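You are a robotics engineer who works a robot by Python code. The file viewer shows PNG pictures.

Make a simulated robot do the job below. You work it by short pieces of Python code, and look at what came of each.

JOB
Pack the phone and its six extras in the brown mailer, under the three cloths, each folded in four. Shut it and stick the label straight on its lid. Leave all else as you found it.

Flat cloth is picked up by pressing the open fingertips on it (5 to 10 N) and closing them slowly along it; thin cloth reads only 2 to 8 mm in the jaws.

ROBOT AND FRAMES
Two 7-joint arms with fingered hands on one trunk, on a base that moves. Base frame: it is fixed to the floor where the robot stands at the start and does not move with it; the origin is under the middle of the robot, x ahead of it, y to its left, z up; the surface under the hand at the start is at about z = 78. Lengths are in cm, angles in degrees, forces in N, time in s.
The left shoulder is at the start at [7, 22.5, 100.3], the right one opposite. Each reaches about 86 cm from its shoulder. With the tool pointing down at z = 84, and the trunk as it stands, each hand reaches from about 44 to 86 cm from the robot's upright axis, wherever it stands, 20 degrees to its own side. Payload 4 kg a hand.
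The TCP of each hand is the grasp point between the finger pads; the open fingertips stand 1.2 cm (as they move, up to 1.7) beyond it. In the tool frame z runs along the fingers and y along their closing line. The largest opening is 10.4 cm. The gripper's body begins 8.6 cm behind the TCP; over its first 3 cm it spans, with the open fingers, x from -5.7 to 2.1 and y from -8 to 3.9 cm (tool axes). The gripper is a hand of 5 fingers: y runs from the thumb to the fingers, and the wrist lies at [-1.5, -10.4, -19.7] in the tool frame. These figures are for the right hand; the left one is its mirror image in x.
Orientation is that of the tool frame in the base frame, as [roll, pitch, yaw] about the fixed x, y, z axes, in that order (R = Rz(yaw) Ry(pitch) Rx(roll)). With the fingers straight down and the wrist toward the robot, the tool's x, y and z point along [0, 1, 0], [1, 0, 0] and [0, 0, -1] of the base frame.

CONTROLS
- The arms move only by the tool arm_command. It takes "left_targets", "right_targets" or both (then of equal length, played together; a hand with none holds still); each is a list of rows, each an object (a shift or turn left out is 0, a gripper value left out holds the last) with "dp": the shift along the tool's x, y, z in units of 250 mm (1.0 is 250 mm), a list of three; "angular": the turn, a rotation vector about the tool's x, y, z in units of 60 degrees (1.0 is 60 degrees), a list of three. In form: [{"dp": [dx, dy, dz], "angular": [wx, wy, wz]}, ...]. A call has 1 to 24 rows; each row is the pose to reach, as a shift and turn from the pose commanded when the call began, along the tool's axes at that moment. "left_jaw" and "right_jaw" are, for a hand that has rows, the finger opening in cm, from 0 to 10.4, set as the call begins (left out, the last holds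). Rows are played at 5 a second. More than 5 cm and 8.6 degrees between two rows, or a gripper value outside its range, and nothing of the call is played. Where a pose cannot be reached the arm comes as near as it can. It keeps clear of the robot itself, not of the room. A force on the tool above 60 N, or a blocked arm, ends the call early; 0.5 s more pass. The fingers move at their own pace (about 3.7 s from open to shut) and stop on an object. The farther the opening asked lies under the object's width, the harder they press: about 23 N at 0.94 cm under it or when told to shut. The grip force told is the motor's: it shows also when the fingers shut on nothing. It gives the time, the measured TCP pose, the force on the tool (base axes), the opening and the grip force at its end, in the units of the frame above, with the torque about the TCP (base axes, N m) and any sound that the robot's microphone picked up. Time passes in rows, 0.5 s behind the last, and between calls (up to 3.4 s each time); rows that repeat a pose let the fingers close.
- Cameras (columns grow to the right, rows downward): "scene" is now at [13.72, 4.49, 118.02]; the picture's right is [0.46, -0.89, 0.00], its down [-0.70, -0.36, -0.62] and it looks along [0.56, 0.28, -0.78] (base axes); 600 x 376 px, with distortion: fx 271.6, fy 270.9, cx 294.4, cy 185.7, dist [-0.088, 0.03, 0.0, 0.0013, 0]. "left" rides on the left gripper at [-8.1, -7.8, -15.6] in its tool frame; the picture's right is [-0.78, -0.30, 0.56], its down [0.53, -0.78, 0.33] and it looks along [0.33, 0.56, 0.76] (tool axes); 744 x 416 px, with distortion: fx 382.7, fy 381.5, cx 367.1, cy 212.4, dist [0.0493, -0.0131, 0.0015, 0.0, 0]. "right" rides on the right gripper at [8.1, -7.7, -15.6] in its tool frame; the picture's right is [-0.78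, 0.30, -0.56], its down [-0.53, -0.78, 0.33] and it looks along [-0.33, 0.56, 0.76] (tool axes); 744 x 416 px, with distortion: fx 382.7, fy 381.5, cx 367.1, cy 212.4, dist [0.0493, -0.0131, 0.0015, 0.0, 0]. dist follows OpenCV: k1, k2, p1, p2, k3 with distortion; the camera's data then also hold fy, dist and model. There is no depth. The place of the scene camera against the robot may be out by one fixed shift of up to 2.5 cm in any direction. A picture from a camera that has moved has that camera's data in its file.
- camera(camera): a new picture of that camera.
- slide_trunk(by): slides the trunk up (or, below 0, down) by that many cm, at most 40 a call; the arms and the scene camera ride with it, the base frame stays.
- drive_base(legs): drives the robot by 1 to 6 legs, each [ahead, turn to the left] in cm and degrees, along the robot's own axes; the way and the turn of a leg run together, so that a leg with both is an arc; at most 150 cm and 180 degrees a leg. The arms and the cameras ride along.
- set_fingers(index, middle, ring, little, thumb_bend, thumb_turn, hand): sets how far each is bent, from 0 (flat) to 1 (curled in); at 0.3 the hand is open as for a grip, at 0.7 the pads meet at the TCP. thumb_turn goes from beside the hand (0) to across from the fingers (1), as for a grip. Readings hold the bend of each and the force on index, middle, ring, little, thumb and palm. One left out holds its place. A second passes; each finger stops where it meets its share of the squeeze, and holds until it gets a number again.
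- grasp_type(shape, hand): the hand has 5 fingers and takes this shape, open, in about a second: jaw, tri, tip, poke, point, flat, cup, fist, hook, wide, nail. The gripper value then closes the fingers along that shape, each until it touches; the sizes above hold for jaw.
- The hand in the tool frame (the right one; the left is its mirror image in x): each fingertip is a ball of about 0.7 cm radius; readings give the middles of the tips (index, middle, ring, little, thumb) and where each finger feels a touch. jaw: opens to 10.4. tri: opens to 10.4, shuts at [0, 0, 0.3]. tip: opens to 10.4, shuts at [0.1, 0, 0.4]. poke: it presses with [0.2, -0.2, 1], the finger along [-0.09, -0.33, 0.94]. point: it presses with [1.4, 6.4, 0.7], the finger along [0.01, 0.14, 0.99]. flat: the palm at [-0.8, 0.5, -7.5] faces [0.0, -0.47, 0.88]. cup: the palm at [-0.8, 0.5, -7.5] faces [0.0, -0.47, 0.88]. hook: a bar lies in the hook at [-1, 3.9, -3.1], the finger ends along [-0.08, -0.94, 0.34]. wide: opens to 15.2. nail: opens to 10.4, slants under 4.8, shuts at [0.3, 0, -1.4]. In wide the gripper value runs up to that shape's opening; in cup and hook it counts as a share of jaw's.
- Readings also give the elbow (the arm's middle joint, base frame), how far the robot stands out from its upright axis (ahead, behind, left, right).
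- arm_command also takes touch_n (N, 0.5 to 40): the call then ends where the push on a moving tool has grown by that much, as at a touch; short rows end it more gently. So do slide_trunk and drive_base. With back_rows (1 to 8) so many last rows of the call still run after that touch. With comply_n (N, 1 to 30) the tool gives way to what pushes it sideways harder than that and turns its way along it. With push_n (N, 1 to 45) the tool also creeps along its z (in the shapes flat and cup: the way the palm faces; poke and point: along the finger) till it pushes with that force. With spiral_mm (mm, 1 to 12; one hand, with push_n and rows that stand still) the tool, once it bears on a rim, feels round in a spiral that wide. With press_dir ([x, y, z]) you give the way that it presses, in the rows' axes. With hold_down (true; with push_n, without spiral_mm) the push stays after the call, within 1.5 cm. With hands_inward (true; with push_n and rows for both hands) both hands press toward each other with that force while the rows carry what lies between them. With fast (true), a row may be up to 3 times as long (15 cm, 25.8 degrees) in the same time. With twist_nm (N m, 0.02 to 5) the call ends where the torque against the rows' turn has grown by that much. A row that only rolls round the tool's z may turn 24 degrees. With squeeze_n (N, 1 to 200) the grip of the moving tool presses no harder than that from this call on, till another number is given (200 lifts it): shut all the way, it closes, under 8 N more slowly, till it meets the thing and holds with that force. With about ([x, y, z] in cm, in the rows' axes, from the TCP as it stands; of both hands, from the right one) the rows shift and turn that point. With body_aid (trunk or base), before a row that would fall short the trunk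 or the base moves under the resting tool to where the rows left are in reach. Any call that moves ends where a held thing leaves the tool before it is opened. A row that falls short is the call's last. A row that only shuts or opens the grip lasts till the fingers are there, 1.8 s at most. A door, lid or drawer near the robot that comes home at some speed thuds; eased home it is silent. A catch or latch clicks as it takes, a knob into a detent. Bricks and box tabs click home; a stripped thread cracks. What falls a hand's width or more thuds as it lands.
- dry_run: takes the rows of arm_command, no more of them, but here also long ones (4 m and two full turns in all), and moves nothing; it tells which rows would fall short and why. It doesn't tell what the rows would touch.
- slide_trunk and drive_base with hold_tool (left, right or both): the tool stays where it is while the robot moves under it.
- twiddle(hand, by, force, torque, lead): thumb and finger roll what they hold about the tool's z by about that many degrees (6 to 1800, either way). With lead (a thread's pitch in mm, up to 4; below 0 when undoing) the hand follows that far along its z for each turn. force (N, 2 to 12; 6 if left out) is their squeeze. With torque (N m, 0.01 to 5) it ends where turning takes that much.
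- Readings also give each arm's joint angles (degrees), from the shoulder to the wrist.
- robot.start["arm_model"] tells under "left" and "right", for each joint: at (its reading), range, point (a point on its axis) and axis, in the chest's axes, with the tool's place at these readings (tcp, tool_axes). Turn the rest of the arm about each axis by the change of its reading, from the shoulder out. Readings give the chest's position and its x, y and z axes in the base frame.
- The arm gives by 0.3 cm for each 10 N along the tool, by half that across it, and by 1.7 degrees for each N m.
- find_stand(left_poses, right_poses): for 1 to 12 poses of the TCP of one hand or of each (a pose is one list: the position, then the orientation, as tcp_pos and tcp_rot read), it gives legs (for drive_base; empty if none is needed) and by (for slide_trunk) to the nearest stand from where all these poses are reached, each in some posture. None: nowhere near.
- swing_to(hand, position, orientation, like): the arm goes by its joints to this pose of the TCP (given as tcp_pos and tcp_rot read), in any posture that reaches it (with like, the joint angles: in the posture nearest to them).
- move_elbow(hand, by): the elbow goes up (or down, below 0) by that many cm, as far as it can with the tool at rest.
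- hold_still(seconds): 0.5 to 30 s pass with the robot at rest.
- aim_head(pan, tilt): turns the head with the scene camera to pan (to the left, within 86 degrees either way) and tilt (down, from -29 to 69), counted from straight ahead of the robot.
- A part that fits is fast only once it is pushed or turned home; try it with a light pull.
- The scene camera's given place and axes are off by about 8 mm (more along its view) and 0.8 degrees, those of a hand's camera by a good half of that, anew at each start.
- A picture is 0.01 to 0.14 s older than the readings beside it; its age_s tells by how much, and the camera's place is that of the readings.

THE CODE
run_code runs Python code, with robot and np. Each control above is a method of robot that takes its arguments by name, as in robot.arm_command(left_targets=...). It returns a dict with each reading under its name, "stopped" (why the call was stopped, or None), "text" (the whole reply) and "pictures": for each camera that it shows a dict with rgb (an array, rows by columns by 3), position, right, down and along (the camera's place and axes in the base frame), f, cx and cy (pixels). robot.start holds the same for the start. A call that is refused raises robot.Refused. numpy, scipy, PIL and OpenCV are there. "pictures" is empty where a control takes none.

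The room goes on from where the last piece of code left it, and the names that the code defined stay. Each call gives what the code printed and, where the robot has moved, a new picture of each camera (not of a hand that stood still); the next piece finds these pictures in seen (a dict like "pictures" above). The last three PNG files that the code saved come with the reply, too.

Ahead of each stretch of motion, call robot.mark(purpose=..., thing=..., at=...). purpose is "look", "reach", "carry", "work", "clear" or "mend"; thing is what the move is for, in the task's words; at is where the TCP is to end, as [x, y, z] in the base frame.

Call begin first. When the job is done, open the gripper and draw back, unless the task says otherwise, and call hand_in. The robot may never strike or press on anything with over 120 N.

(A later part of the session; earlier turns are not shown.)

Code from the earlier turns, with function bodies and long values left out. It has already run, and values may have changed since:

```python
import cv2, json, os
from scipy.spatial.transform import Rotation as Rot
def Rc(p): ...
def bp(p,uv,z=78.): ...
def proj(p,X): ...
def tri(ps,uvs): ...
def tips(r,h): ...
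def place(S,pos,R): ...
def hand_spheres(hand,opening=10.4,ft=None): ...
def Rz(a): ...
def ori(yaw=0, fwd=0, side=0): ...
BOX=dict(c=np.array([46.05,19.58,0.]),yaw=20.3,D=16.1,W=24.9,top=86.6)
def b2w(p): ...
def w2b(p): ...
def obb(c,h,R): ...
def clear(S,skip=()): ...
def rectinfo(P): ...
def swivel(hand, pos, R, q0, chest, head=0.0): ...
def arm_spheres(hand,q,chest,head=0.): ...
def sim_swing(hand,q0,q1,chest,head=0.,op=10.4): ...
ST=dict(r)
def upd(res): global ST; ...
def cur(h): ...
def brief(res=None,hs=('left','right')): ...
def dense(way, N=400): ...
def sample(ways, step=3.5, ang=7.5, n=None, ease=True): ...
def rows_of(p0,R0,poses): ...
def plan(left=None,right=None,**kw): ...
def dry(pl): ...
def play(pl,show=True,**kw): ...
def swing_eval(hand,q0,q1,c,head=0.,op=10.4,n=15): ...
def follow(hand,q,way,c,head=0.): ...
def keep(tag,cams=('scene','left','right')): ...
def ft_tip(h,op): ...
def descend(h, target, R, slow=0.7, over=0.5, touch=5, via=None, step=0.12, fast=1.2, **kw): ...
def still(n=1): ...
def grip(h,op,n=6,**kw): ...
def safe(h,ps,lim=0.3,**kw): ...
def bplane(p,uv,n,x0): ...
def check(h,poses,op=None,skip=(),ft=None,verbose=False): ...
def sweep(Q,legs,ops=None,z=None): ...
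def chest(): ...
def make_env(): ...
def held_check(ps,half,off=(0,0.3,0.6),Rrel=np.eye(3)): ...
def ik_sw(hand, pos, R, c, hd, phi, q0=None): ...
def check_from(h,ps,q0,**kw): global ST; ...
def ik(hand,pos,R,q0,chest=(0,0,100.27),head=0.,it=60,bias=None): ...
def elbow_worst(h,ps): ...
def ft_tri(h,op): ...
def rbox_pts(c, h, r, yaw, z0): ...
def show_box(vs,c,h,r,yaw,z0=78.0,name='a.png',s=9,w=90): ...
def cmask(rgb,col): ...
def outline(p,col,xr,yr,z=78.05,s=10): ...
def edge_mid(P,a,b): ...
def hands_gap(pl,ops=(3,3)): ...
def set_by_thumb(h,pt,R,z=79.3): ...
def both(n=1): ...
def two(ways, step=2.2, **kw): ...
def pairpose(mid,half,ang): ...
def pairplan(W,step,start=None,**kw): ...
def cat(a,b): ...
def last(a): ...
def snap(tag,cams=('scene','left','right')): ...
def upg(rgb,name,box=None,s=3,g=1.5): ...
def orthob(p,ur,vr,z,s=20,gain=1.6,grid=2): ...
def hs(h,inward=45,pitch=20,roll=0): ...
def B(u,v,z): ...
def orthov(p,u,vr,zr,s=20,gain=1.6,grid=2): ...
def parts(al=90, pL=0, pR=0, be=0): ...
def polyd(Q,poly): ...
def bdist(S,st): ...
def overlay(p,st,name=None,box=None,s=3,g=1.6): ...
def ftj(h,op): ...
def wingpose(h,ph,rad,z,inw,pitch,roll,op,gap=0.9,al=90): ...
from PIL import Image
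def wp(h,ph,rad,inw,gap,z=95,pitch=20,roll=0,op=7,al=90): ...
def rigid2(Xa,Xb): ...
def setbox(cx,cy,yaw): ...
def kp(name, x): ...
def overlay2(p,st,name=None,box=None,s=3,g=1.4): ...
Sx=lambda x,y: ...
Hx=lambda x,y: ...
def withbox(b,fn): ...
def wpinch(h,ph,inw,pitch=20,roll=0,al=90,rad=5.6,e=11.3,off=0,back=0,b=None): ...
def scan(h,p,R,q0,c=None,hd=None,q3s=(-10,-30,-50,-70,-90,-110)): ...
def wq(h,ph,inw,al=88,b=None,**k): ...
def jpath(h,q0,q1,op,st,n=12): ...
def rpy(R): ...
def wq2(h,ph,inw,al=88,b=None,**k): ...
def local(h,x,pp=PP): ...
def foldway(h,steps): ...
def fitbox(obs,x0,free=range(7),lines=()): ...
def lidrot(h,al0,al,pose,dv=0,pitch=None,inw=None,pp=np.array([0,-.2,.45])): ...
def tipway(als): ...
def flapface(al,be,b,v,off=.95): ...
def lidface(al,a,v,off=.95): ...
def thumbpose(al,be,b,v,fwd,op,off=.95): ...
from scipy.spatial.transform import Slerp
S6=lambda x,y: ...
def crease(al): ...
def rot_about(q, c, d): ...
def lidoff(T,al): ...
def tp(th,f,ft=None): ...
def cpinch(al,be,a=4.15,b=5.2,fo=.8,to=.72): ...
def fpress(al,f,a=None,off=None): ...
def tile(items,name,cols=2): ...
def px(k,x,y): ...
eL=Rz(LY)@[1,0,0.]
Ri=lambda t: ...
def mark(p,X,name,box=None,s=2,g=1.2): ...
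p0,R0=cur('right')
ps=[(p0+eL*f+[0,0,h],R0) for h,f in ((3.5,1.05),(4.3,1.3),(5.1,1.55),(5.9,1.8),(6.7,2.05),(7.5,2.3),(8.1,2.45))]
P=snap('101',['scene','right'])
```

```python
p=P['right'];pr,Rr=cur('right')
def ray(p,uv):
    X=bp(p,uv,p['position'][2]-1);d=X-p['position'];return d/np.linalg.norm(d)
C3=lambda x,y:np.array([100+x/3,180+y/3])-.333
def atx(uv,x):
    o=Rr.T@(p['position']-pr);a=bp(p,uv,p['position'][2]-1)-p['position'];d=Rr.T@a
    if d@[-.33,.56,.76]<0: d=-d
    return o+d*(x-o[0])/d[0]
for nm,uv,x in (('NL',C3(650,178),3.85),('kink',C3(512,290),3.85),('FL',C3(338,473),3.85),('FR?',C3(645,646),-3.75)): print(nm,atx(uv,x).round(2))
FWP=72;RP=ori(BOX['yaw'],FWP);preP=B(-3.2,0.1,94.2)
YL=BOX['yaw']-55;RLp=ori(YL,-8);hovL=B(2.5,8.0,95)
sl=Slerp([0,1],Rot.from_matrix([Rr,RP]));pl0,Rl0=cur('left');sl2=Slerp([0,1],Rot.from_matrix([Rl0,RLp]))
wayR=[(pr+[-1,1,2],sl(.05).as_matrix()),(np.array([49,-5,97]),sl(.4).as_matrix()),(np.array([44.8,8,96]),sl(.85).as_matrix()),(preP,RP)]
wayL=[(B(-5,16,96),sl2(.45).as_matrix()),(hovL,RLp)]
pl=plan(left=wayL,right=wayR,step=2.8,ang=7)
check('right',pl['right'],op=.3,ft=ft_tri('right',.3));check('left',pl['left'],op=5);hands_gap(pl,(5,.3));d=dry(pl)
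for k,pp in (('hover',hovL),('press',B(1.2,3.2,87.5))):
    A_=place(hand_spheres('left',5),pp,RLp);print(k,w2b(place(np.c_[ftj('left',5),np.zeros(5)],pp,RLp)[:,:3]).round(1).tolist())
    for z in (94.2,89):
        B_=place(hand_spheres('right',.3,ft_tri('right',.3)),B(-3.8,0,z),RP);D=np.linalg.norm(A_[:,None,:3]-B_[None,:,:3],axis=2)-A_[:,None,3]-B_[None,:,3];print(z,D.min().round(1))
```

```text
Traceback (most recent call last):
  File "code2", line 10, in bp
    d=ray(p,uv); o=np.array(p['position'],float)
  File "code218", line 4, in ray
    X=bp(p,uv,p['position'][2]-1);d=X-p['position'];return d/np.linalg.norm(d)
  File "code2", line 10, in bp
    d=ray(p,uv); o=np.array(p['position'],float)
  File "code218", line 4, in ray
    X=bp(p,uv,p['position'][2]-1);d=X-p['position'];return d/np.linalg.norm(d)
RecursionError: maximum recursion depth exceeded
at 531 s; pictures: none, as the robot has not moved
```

```python
def ray(p,uv):
    uv=np.array(uv,float).reshape(-1,1,2);K=np.array([[p['f'],0,p['cx']],[0,p.get('fy',p['f']),p['cy']],[0,0,1.]])
    n=cv2.undistortPoints(uv,K,np.array(p['dist'],float)).reshape(-1,2);d=np.c_[n,np.ones(len(n))]@Rc(p)
    return d/np.linalg.norm(d,axis=1)[:,None]
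p=P['right'];pr,Rr=cur('right')
print(proj(p,np.array(p['position'])+10*ray(p,[200,330])))
C3=lambda x,y:np.array([100+x/3,180+y/3])-.333
def atx(uv,x):
    o=Rr.T@(p['position']-pr);d=Rr.T@ray(p,uv)[0];return o+d*(x-o[0])/d[0]
for nm,uv,x in (('NL',C3(650,178),3.85),('kink',C3(512,290),3.85),('FL',C3(338,473),3.85),('FR?',C3(645,646),-3.75)): print(nm,atx(uv,x).round(2))
FWP=72;RP=ori(BOX['yaw'],FWP);preP=B(-3.2,0.1,94.2)
YL=BOX['yaw']-55;RLp=ori(YL,-8);hovL=B(2.5,8.0,95)
sl=Slerp([0,1],Rot.from_matrix([Rr,RP]));pl0,Rl0=cur('left');sl2=Slerp([0,1],Rot.from_matrix([Rl0,RLp]))
wayR=[(pr+[-1,1,2],sl(.05).as_matrix()),(np.array([49,-5,97]),sl(.4).as_matrix()),(np.array([44.8,8,96]),sl(.85).as_matrix()),(preP,RP)]
wayL=[(B(-5,16,96),sl2(.45).as_matrix()),(hovL,RLp)]
pl=plan(left=wayL,right=wayR,step=2.8,ang=7)
check('right',pl['right'],op=.3,ft=ft_tri('right',.3));check('left',pl['left'],op=5);hands_gap(pl,(5,.3));d=dry(pl)
for k,pp in (('hover',hovL),('press',B(1.2,3.2,87.5))):
    A_=place(hand_spheres('left',5),pp,RLp);print(k,w2b(place(np.c_[ftj('left',5),np.zeros(5)],pp,RLp)[:,:3]).round(1).tolist())
    for z in (94.2,89):
        B_=place(hand_spheres('right',.3,ft_tri('right',.3)),B(-3.8,0,z),RP);D=np.linalg.norm(A_[:,None,:3]-B_[None,:,:3],axis=2)-A_[:,None,3]-B_[None,:,3];print(z,D.min().round(1))
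```

```text
[[199.94 329.99]]
NL [ 3.85  0.35 -1.55]
kink [ 3.85 -0.42  2.86]
FL [ 3.85 -3.04  8.73]
FR? [-3.75 -3.47  9.11]
right 18 rows; hand (5.46, 'front', 51, 17) arm (8.35, 'front', 16, 17) ikerr 0.01 q [  46.   10. -106.   85.  -68.  -85.  115.] elbow [ 26. -22. 103.]
left 18 rows; hand (6.66, 'lid', 31, 17) arm (19.34, 'sideL', 16, 15) ikerr 0.02 q [ 62.  47. -69.  98.  68. -63.   7.] elbow [ 15.  49. 116.]
hands gap (6.16, 17, 21, 23)
dry: every row is in reach
left fingertips at the last pose, as now bent (base frame): [[47.0, 23.9, 94.2], [47.9, 25.2, 94.2], [48.9, 26.7, 94.6], [50.2, 27.7, 95.8], [44.0, 26.6, 94.9]]
right fingertips at the last pose, as now bent (base frame): [[43.5, 16.9, 94.7], [44.2, 15.4, 94.5], [38.3, 11.3, 95.8], [38.4, 10.0, 95.8], [43.3, 15.9, 93.7]]
hover [[3.8, 5.1, 94.1], [5.2, 6.1, 94.1], [6.6, 6.9, 94.4], [7.9, 7.6, 96.0], [0.6, 10.7, 95.1]]
94.2 6.7
89 7.8
press [[2.5, 0.3, 86.6], [3.9, 1.3, 86.6], [5.3, 2.1, 86.9], [6.6, 2.8, 88.5], [-0.7, 5.9, 87.6]]
94.2 2.2
89 3.8
at 531 s; pictures: scene
```

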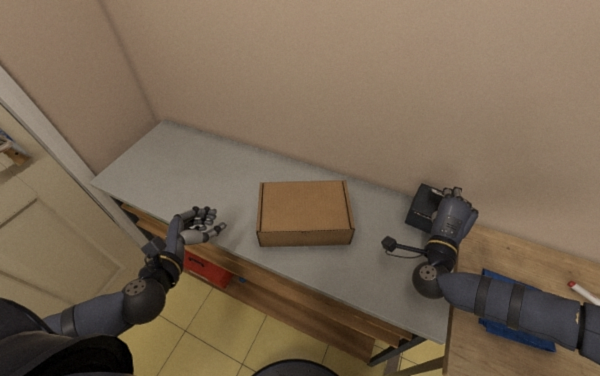

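```python
preP=B(-1.7,0.1,95.2);hovL=B(3.2,9.5,94.5)
wayR=[(pr+[-1,1,2.2],sl(.05).as_matrix()),(np.array([49.5,-5,97.5]),sl(.4).as_matrix()),(np.array([45.8,8,96.8]),sl(.85).as_matrix()),(preP,RP)]
wayL=[(B(-5,16.5,96),sl2(.45).as_matrix()),(hovL,RLp)]
pl=plan(left=wayL,right=wayR,step=2.8,ang=7)
assert hands_gap(pl,(5,.3))>3;d=dry(pl);assert 'every row is in reach' in d['text']
robot.mark(purpose='carry',thing="the label, to the mailer's lid",at=B(-3.9,.1,89).round(1).tolist())
play(pl,left_jaw=5)
P=snap('102',['scene','left','right'])
upg(P['scene']['rgb'],'a.png',(230,140,380,270),6,1.3)
upg(P['left']['rgb'],'b.png',None,2,1.2)
upg(P['right']['rgb'],'c.png',None,2,1.3)
```

```text
hands gap (6.16, 17, 20, 23)
dry: every row is in reach
left fingertips at the last pose, as now bent (base frame): [[47.1, 25.6, 93.7], [48.0, 26.9, 93.7], [49.0, 28.4, 94.1], [50.3, 29.4, 95.3], [44.1, 28.3, 94.4]]
right fingertips at the last pose, as now bent (base frame): [[44.9, 17.4, 95.7], [45.6, 16.0, 95.5], [39.7, 11.8, 96.8], [39.8, 10.6, 96.8], [44.7, 16.5, 94.7]]
t 536.2 stopped: None | base [-7.48, 1.1, 7.0] chest [-7.39, 0.72, 126.33]
  left [45.89, 27.08, 94.39] [-171.9, 0.0, 56.9] F [0.0, 0.1, 0.6] open 4.87 grip 0.1 jaw ff [0.0, 0.0, 0.0, 0.0, 0.0, 0.1] q [58.9, 48.0, -65.9, 96.4, 67.9, -63.3, 4.1] el [14.4, 49.5, 114.9]
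  right [44.78, 16.54, 95.12] [108.3, 0.0, 111.4] F [0.0, 0.0, -3.2] open 0.22 grip 12.0 tri ff [3.6, 5.0, 0.0, 0.0, 8.8, 0.0] q [47.7, 9.3, -105.0, 84.5, -65.7, -83.3, 115.0] el [26.4, -21.3, 103.8]
  >> ['right_touch: [[0.88, 0.26, 0.2], [-0.82, -0.05, 0.31], -, -, [0.07, 0.12, 0.27]]', "left joints allow a turn about the tool's z of: [150.0, -180.0]", "right joints allow a turn about the tool's z of: [80.0, -160.0]"]
at 536 s; pictures: scene, right, left, a.png, b.png, c.png
```

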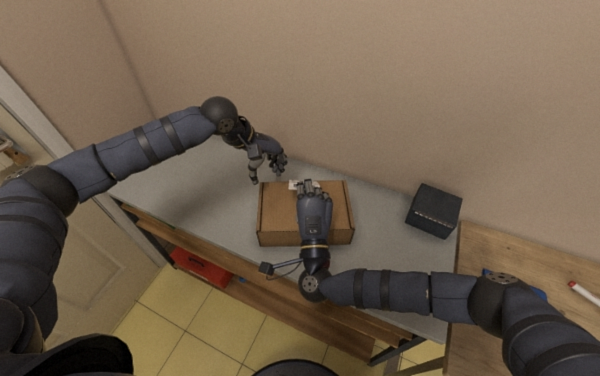

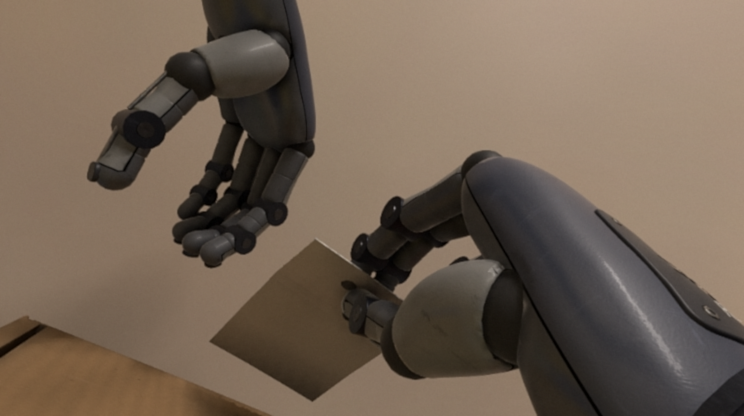

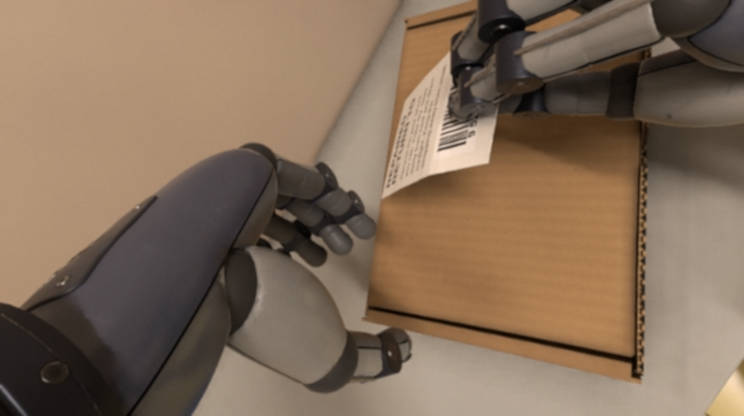

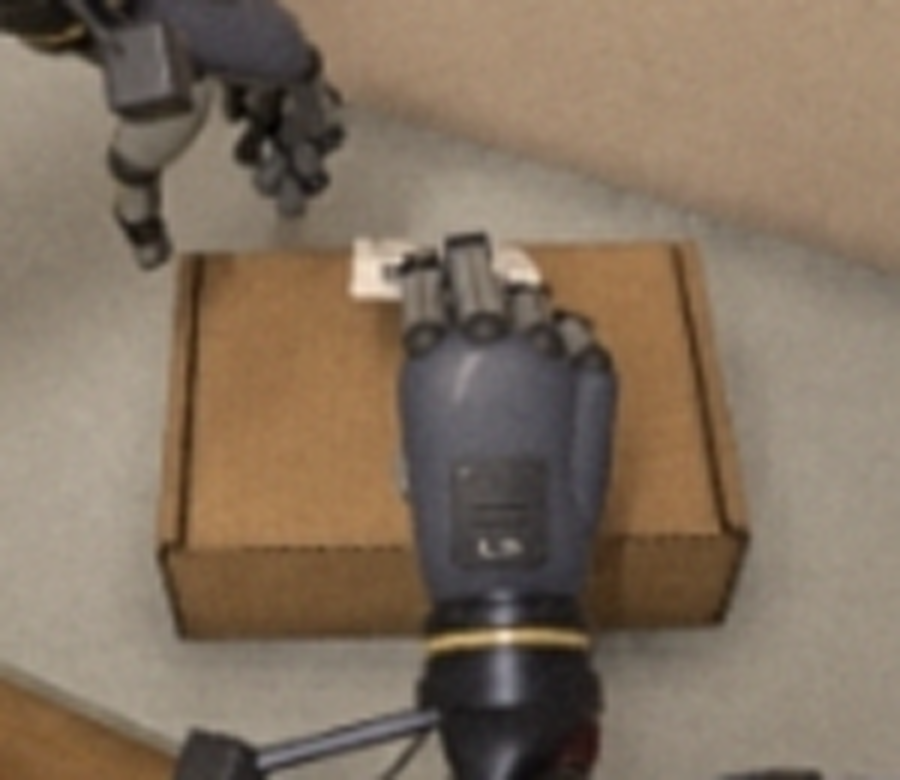

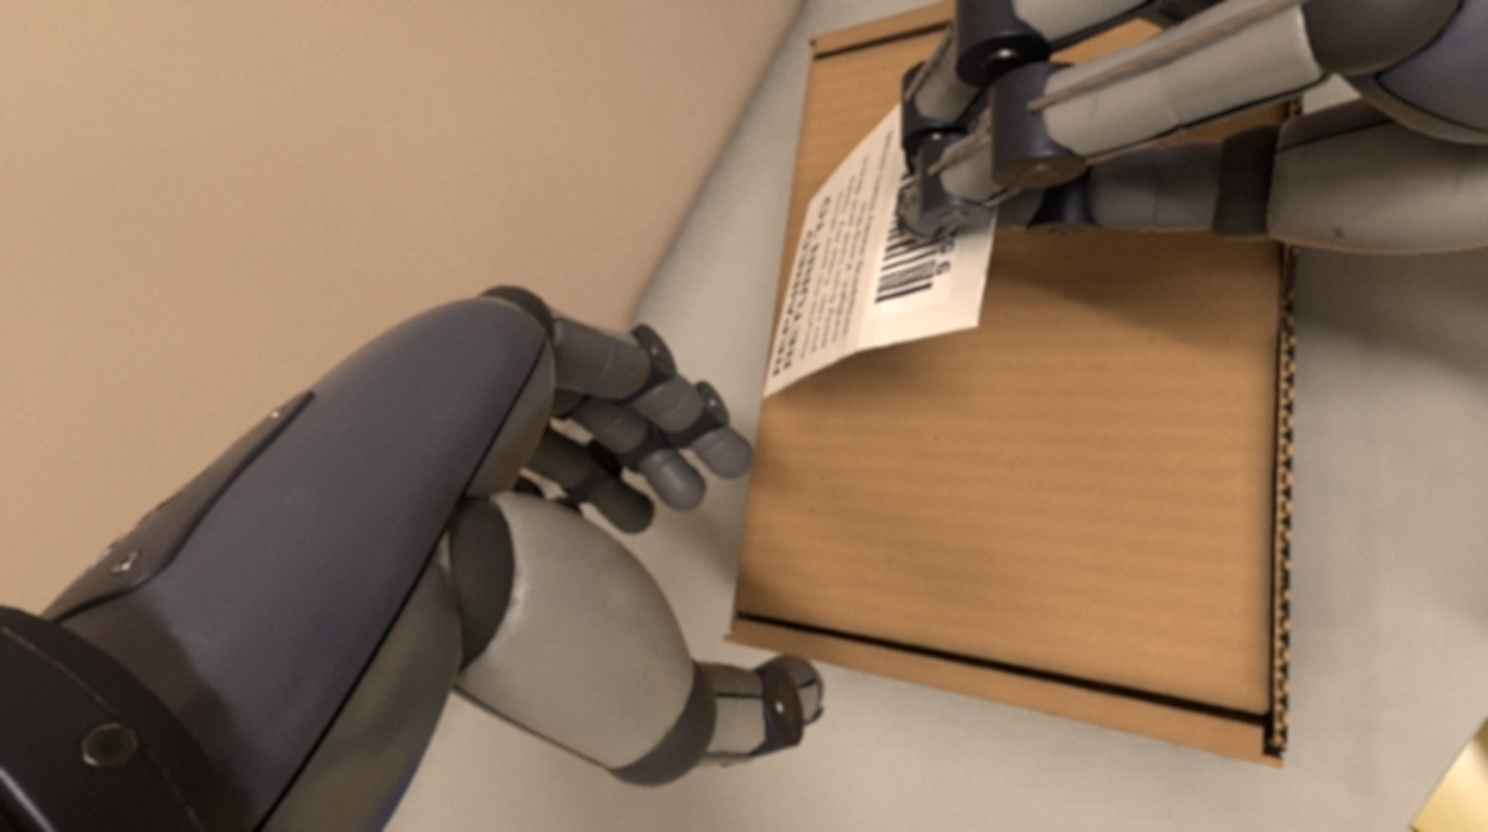

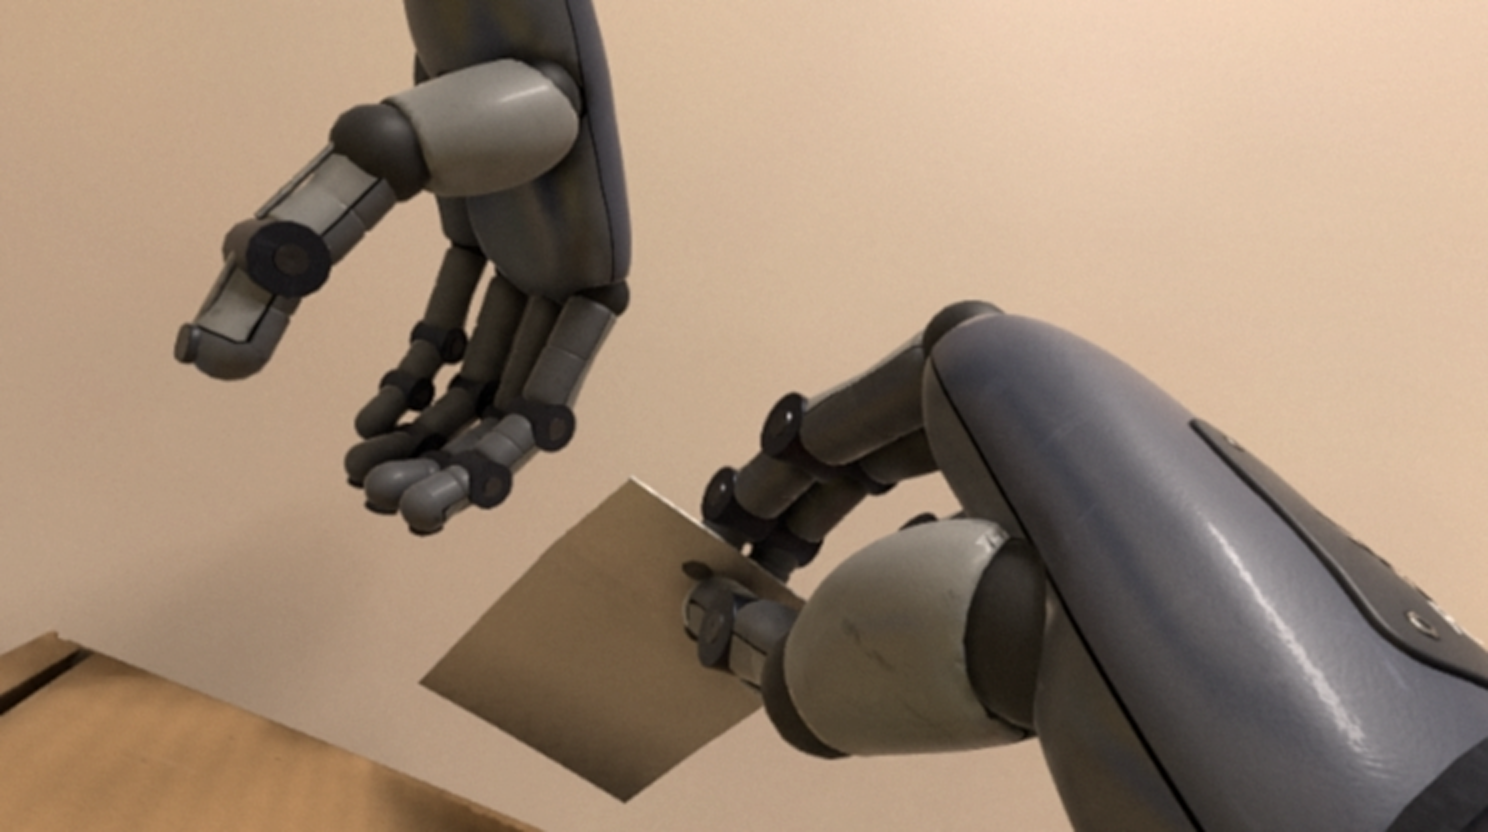

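```python
Lp,Rp_=P['left'],P['right'];LX={}
for n,a,b in (('NL',(977,326),(632,477)),('K',(857,351),(543,552)),('FL',(764,398),(421,683)),('FR',(811,199),(625,802)),('boxBL',(727,636),(55,632))):
    X,e=tri([Lp,Rp_],[Hx(*a),Hx(*b)]);LX[n]=w2b(X);print(n,LX[n].round(2),np.round(e,2))
for a,b in (('NL','K'),('K','FL'),('NL','FL'),('FR','FL')):
    d=LX[b]-LX[a];print(a,b,np.linalg.norm(d).round(2),'yaw',np.degrees(np.arctan2(d[1],d[0])).round(1),'slope',np.degrees(np.arcsin(d[2]/np.linalg.norm(d))).round(1))
cs={n:w2b(bp(Lp,Hx(*uv),86.4)) for n,uv in (('BL',(727,636)),('FL',(1281,767)),('BR',(810,41)),('gapB',(740,614)),('gapF',(1268,719)),('gapRB',(815,57)))}
print({k:v.round(2).tolist() for k,v in cs.items()})
for a,b in (('FL','BL'),('gapF','gapB'),('BR','BL')):
    d=cs[b]-cs[a];print(a,b,np.linalg.norm(d).round(2),np.degrees(np.arctan2(d[1],d[0])).round(1))
```

```text
NL [-2.65  3.86 96.01] [0. 0.]
K [ 0.89  3.79 93.88] [0.1 0.1]
FL [ 6.2   3.82 89.2 ] [0.04 0.04]
FR [ 5.79 -3.67 88.62] [0.01 0.01]
boxBL [ 7.93 12.21 86.53] [0.04 0.04]
NL K 4.13 yaw -1.1 slope -31.0
K FL 7.08 yaw 0.3 slope -41.4
NL FL 11.17 yaw -0.2 slope -37.6
FR FL 7.52 yaw 86.8 slope 4.4
{'BL': [8.01, 12.19, 86.4], 'FL': [-8.26, 12.26, 86.4], 'BR': [8.13, -12.05, 86.4], 'gapB': [7.59, 11.33, 86.4], 'gapF': [-7.99, 11.2, 86.4], 'gapRB': [7.78, -11.24, 86.4]}
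FL BL 16.27 -0.3
gapF gapB 15.59 0.5
BR BL 24.23 90.3
at 536 s; pictures: none, as the robot has not moved
```

```python
pr,Rr=cur('right');ppR=np.array([.03,.1,.25]);pin=w2b(pr+Rr@ppR);far=(LX['FL']+LX['FR'])/2
ch=far-pin;Lc=np.linalg.norm(ch);print(pin.round(2),far.round(2),Lc)
axl=Rz(BOX['yaw'])@(ch/Lc);Rfix=Rot.from_rotvec(-np.radians(5.2)*axl).as_matrix()
nv=Rz(BOX['yaw'])@[0,1,0.]
FARU=5.85;ZL=86.4
def laypose(h,df,L,roll=1.,vv=0.05):
    # pinch h above the lid, chord L from the far edge; df: hand pitched down by df degrees
    R=Rot.from_rotvec(np.radians(df)*nv).as_matrix()@Rot.from_rotvec(-np.radians(5.2*roll)*axl).as_matrix()@Rr
    return B(FARU-np.sqrt(L*L-h*h),vv,ZL+h)-R@ppR,R
h0=-ch[2];P1=laypose(h0,0,Lc)
ps=[(P1[0]+[0,0,1.7],laypose(h0,0,Lc,.5)[1]),(P1[0]+[0,0,.9],P1[1]),(P1[0]+[0,0,.3],P1[1])]
ps+=[laypose(h,df,L) for h,df,L in ((h0-.3,0,Lc+.02),(5.1,.5,9.58),(4.4,1.5,9.6),(3.7,2.5,9.6),(3.1,3.5,9.58),(2.6,4.5,9.55),(2.35,5,9.53))]
ftR=np.array(ST['right_fingertips'])
for p,R in ps: print(w2b(p).round(2),clear(place(hand_spheres('right',.3,ftR),p,R)))
d=dry({'right':ps});assert 'every row is in reach' in d['text']
```

```text
[-1.34  0.11 95.14] [ 5.99  0.07 88.91] 9.625427895694374
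[-1.75  0.   94.32] (5.7, 'lid', 51)
[-1.75  0.   93.52] (4.89, 'lid', 51)
[-1.75  0.   92.92] (4.29, 'lid', 51)
[-2.02  0.   92.32] (3.69, 'lid', 51)
[-2.53  0.   91.49] (2.91, 'lid', 51)
[-2.95  0.   90.79] (2.3, 'lid', 51)
[-3.28  0.   90.1 ] (1.69, 'front', 51)
[-3.48  0.   89.5 ] (1.2, 'front', 51)
[-3.61  0.   89.01] (0.82, 'front', 51)
[-3.65  0.   88.76] (0.64, 'front', 51)
dry: every row is in reach
right fingertips at the last pose, as now bent (base frame): [[43.1, 16.7, 89.2], [43.8, 15.2, 89.1], [38.3, 10.9, 91.2], [38.4, 9.6, 91.2], [42.9, 15.6, 88.2]]
at 536 s; pictures: scene
```

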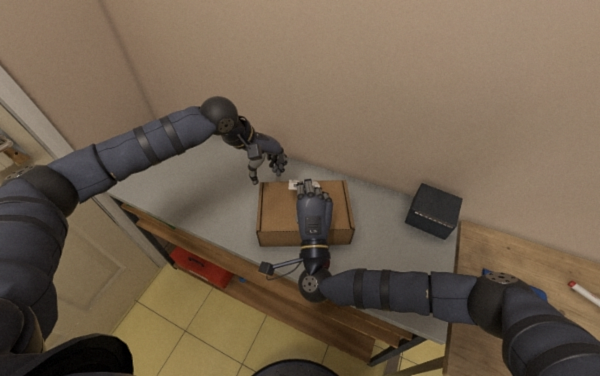

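```python
play({'right':ps[:2]})
P=snap('103',['left','right'])
upg(P['left']['rgb'],'b.png',(340,20,560,260),5,1.2)
upg(P['right']['rgb'],'c.png',(170,210,420,416),5,1.4)
```

```text
t 537.1 stopped: None | base [-7.48, 1.1, 7.0] chest [-7.4, 0.71, 126.28]
  right [44.73, 16.32, 93.57] [108.1, 4.4, 114.8] F [-0.3, 0.8, -2.9] open 0.19 grip 12.3 tri ff [3.6, 5.0, 0.0, 0.0, 8.7, 0.1] q [49.1, 10.5, -108.5, 83.2, -67.2, -81.0, 116.2] el [26.9, -22.0, 104.4]
  >> ['right_touch: [[0.81, 0.2, 0.13], [-0.77, 0.03, 0.28], -, -, [-0.05, 0.08, 0.18]]', "right joints allow a turn about the tool's z of: [90.0, -160.0]"]
at 537 s; pictures: scene, right, b.png, c.png
```

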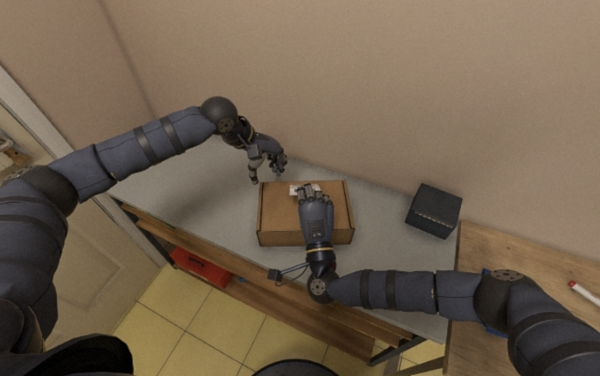

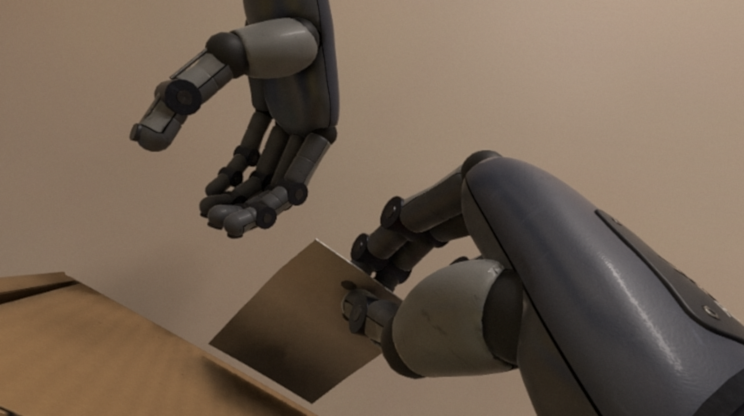

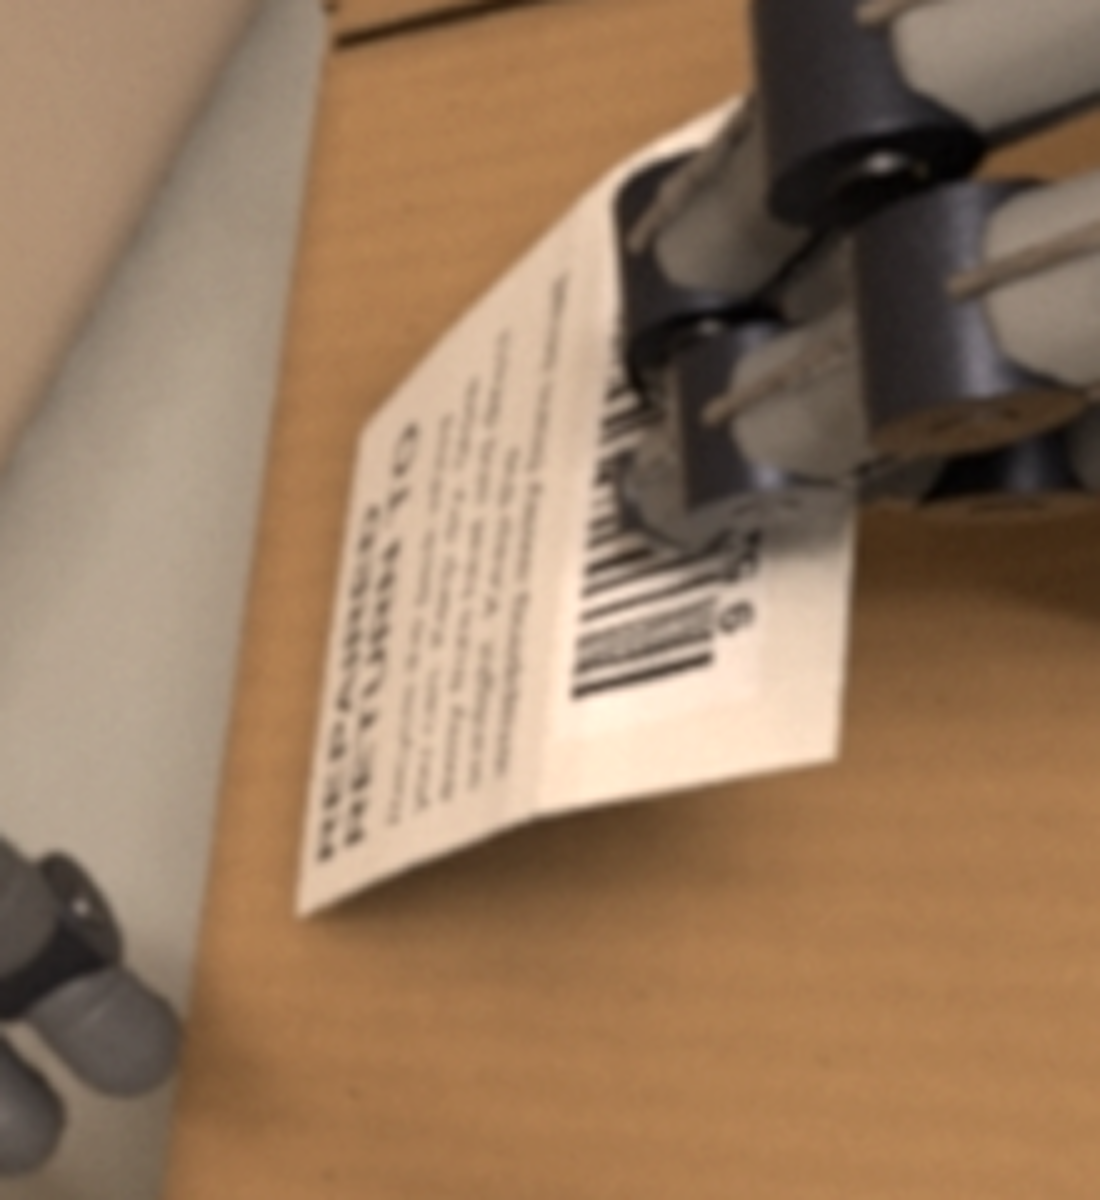

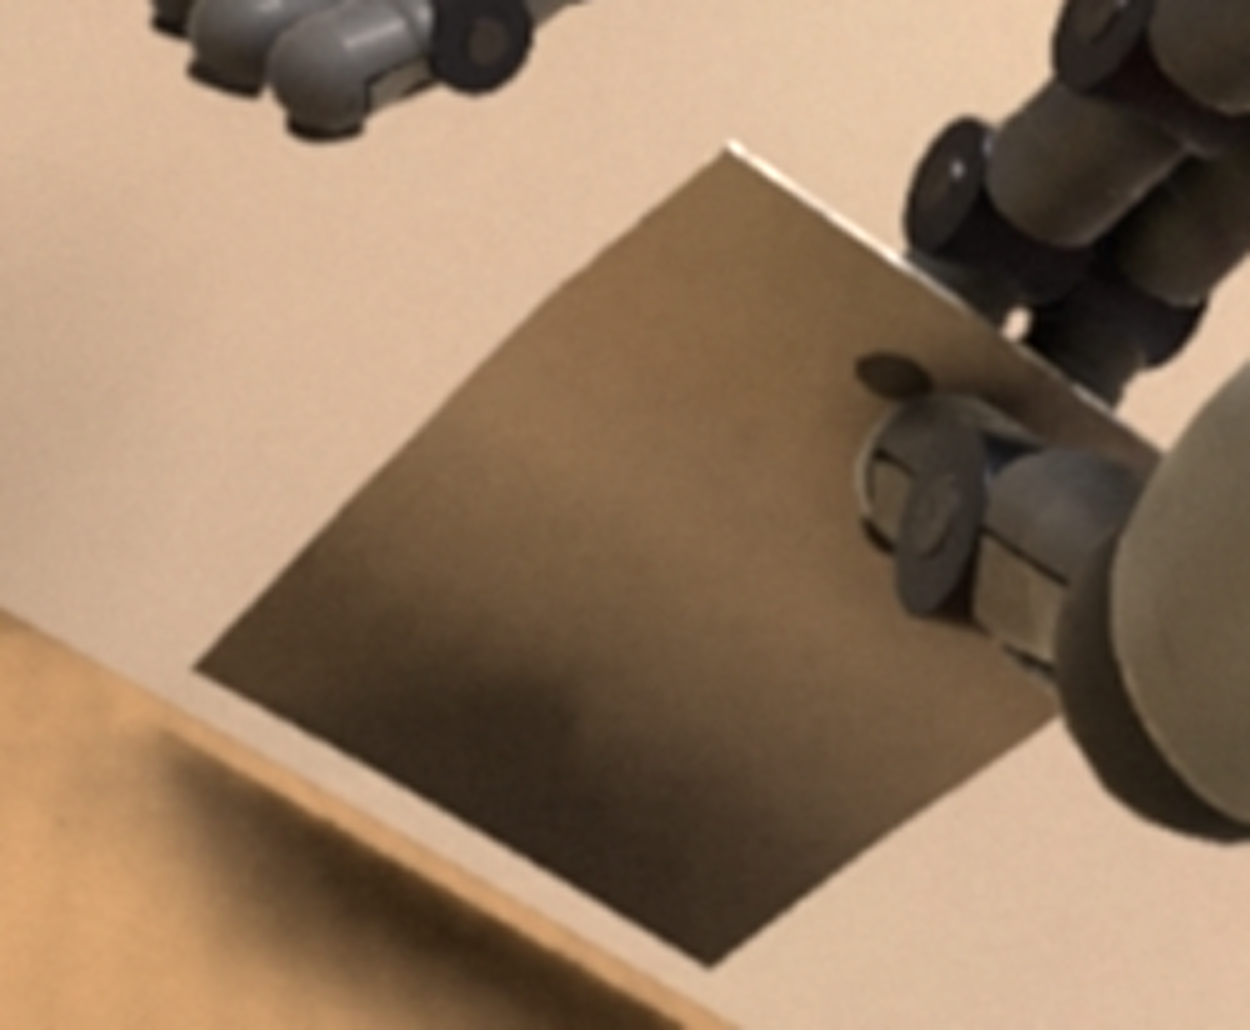

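```python
play({'right':ps[2:]})
P=snap('104',['scene','left','right'])
upg(P['left']['rgb'],'b.png',(340,0,660,300),4,1.2)
upg(P['right']['rgb'],'c.png',(130,150,430,416),4,1.4)
```

```text
t 539.1 stopped: None | base [-7.48, 1.1, 7.0] chest [-7.4, 0.72, 126.28]
  right [42.83, 15.82, 88.76] [113.3, 3.5, 115.2] F [-0.5, 0.4, -2.6] open 0.19 grip 12.0 tri ff [3.6, 4.9, 0.0, 0.0, 8.7, 0.1] q [44.7, 10.2, -108.9, 80.5, -66.7, -79.8, 117.9] el [25.1, -22.0, 102.5]
  >> ['right_touch: [[0.82, 0.17, 0.17], [-0.81, -0.06, 0.23], -, -, [0.08, 0.12, 0.29]]', "right joints allow a turn about the tool's z of: [90.0, -170.0]"]
at 539 s; pictures: scene, right, b.png, c.png
```

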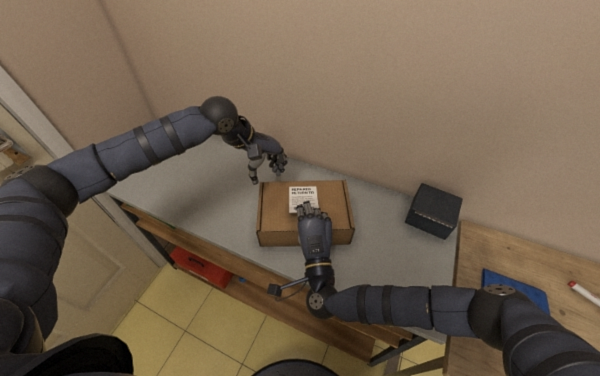

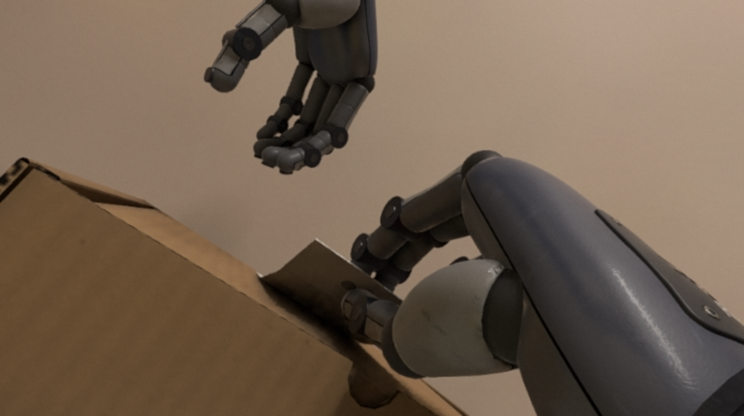

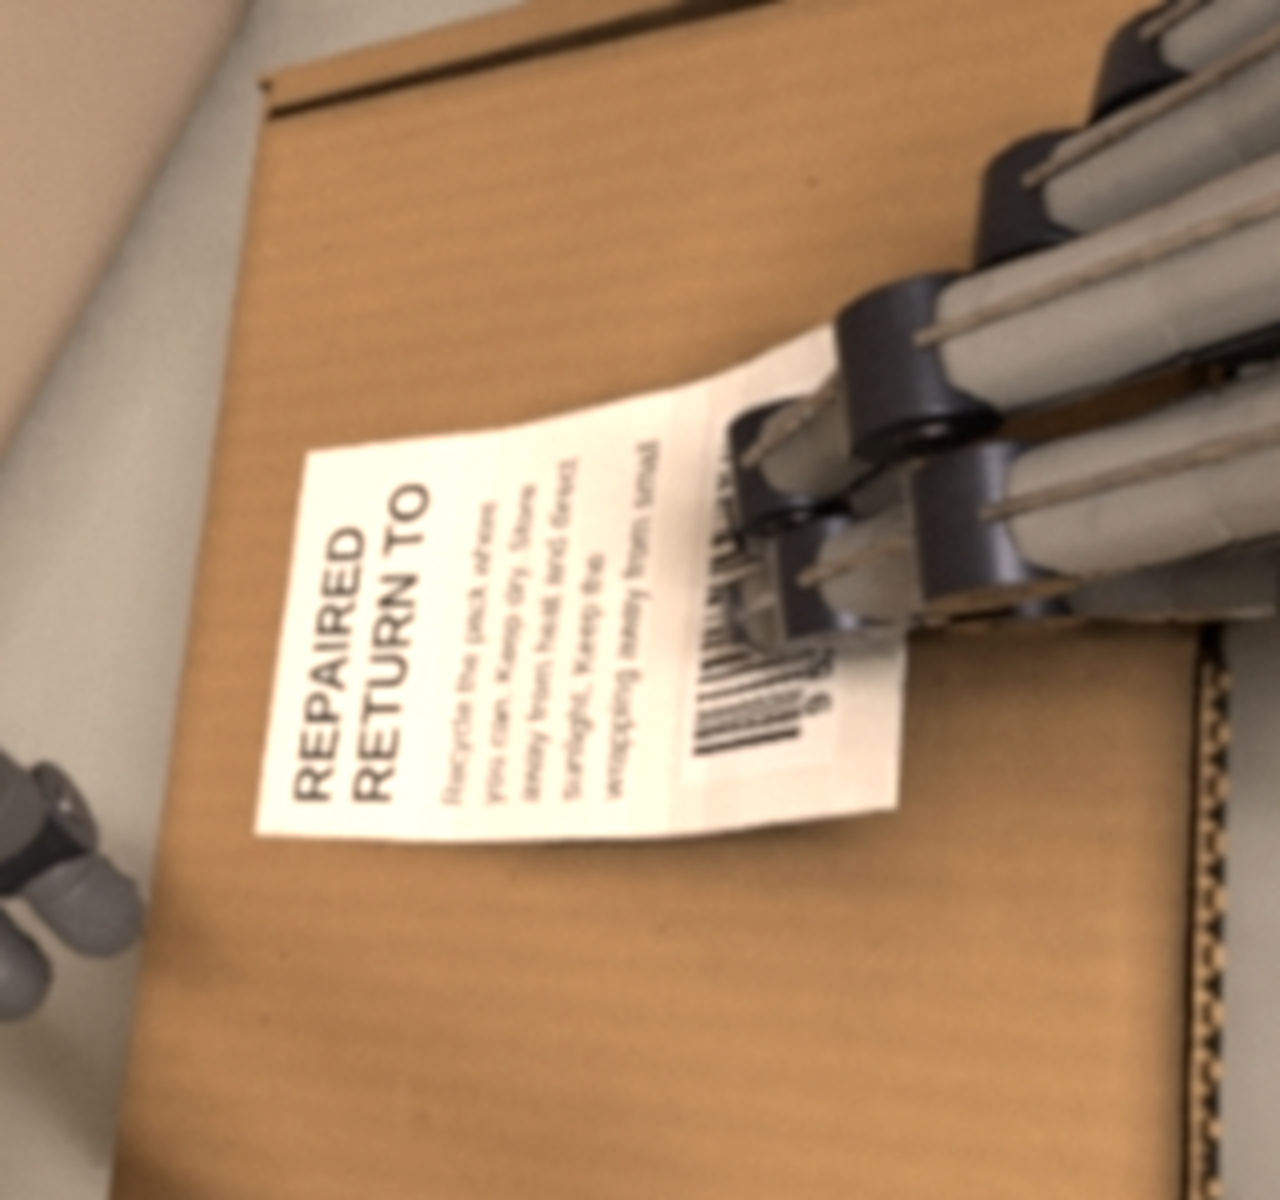

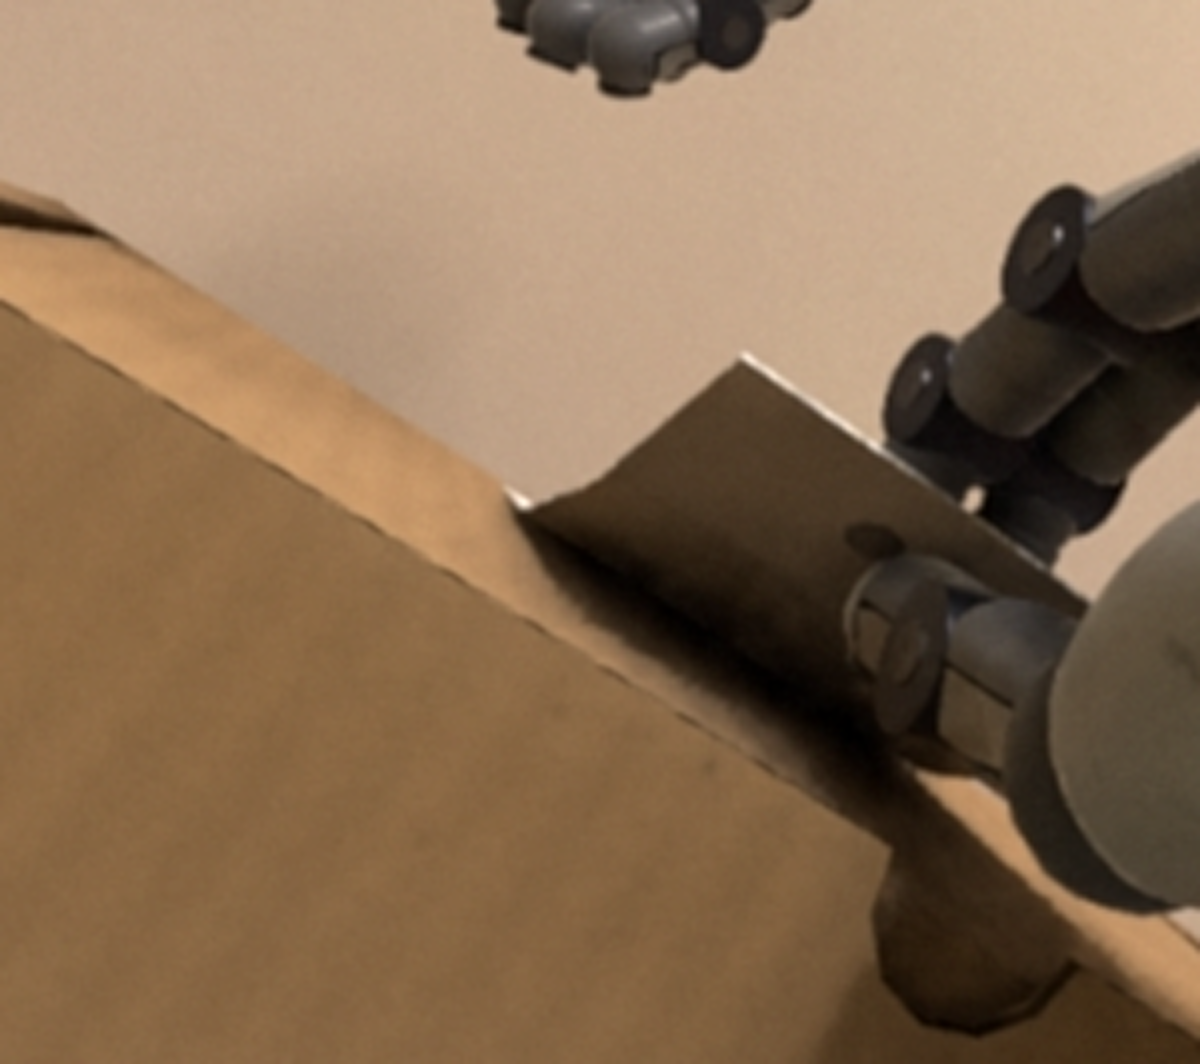

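```python
Lp=P['left'];B4=lambda x,y:np.array([340+x/4,y/4])-.375
a=w2b(bp(Lp,B4(254,834),86.4));b=w2b(bp(Lp,B4(307,450),86.4));print(a.round(2),b.round(2),np.degrees(np.arctan2(*(a-b)[[1,0]])))
def atv(p,uv,v):
    o=w2b(p['position']);d=Rz(-BOX['yaw'])@ray(p,uv)[0];return o+d*(v-o[1])/d[1]
print(w2b(Lp['position']))
for uv in ((307,450),(410,441),(510,430),(600,407),(680,388),(745,362),(828,325)): print(atv(Lp,B4(*uv),b[1]).round(2),end=' ')
print()
for uv in ((254,834),(450,841),(670,836),(830,818),(898,808)): print(atv(Lp,B4(*uv),a[1]).round(2),end=' ')
X,e=tri([Lp,P['right']],[B4(898,808),np.array([130+743/4,150+353/4])-.375]);print('\nNL',w2b(X),e)
Image.fromarray(orthob(Lp,(-9,9),(-13,13),86.4,s=40,gain=1.0)).save('a.png')
```

```text
[ 5.95  3.88 86.4 ] [ 5.92 -3.71 86.4 ] 89.78785505129156
[ -6.96   9.05 111.19]
[ 5.92 -3.71 86.4 ] [ 3.88 -3.71 86.29] [ 2.01 -3.71 86.27] [ 0.33 -3.71 86.72] [-1.02 -3.71 87.04] [-2.1  -3.71 87.61] [-3.35 -3.71 88.38] 
[ 5.95  3.88 86.4 ] [ 2.19  3.88 86.41] [-1.6   3.88 87.38] [-3.97  3.88 88.86] [-4.83  3.88 89.53] 
NL [-4.83  3.88 89.51] [0.006377264842122517, 0.006377264842127934]
at 539 s; pictures: a.png
```

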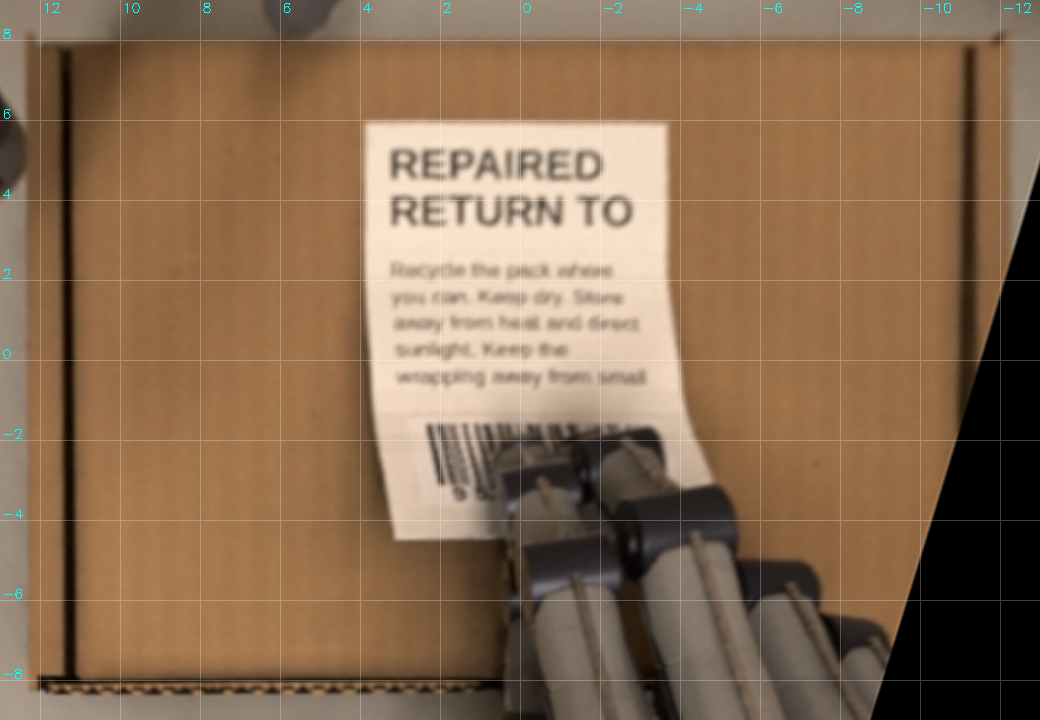

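```python
ftL=np.array(ST['left_fingertips']);print(ftL)
RLw=ori(BOX['yaw']-48,-3)
def lpose(u,v,h,R=RLw): return B(u,v,86.4+.9+h)-R@ftL[1],R
tg=lpose(4.5,.2,.25)
print(w2b(place(np.c_[ftL,np.zeros(5)],*tg)[:,:3]).round(1).tolist())
pl=plan(left=[lpose(4.6,1.6,3.2,ori(BOX['yaw']-50,-5)),lpose(4.5,.3,1.2),tg],step=1.6,ang=4)
pl2=dict(pl,right=[cur('right')]*len(pl['left']));assert hands_gap(pl2,(5,.3))>1.5
d=dry(pl);assert 'every row is in reach' in d['text']
robot.mark(purpose='reach',thing='the label on the lid',at=tg[0].round(1).tolist())
play(pl,show=False)
robot.mark(purpose='work',thing='press the label onto the lid',at=(tg[0]-[0,0,.3]).round(1).tolist())
R=cur('left')[1]
r=upd(robot.arm_command(left_targets=still(6),push_n=8,press_dir=(R.T@[0,0,-1.]).tolist(),hold_down=True));brief(r)
print(w2b(tips(ST,'left')).round(2))
```

```text
[[-0.61  3.22  0.47]
 [ 1.07  3.17  0.39]
 [ 2.89  3.24  0.06]
 [ 4.25  3.52 -1.28]
 [ 0.02 -3.26  0.28]]
[[3.3, -1.0, 87.5], [4.5, 0.2, 87.6], [5.9, 1.4, 87.9], [7.2, 2.0, 89.2], [-0.6, 4.3, 88.0]]
hands gap (2.5, 7, 53, 23)
dry: every row is in reach
left fingertips at the last pose, as now bent (base frame): [[49.6, 17.4, 87.5], [50.4, 18.9, 87.5], [51.2, 20.4, 87.9], [52.1, 21.6, 89.1], [44.1, 20.8, 88.0]]
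t 542.8 stopped: None | base [-7.48, 1.1, 7.0] chest [-7.48, 0.71, 126.33]
  left [47.13, 19.3, 87.71] [-177.6, 0.1, 63.5] F [-1.5, 1.4, 8.4] open 4.99 grip 0.1 jaw ff [5.4, 1.5, 0.1, 0.1, 1.5, 0.1] q [51.9, 38.5, -69.7, 94.7, 48.3, -54.8, 22.4] el [16.1, 45.4, 110.3]
  right [42.84, 15.82, 88.75] [113.3, 3.5, 115.2] F [1.4, 0.1, -4.0] open 0.14 grip 11.7 tri ff [3.0, 5.0, 0.0, 0.1, 8.5, 0.0] q [44.6, 10.1, -108.9, 80.2, -66.8, -79.8, 118.1] el [25.1, -22.0, 102.5]
  >> ['left_mean force: [-0.77, 0.74, 5.45]', 'left_still pressing with: 8', 'left_touch: [[-0.9, 3.38, 1.24], [1.39, 2.98, 1.27], -, -, [-0.34, -3.11, 0.69]]', 'right_mean force: [0.44, 0.42, -3.79]', 'right_touch: [[0.79, 0.19, 0.15], [-0.75, -0.01, 0.31], -, -, [0.01, -0.03, 0.4]]', "left joints allow a turn about the tool's z of: [120.0, -100.0]"]
[[ 3.27 -1.01 87.11]
 [ 4.49  0.15 87.19]
 [ 5.9   1.3  87.51]
 [ 7.14  1.96 88.83]
 [-0.57  4.36 87.66]]
at 543 s; pictures: scene, left
```

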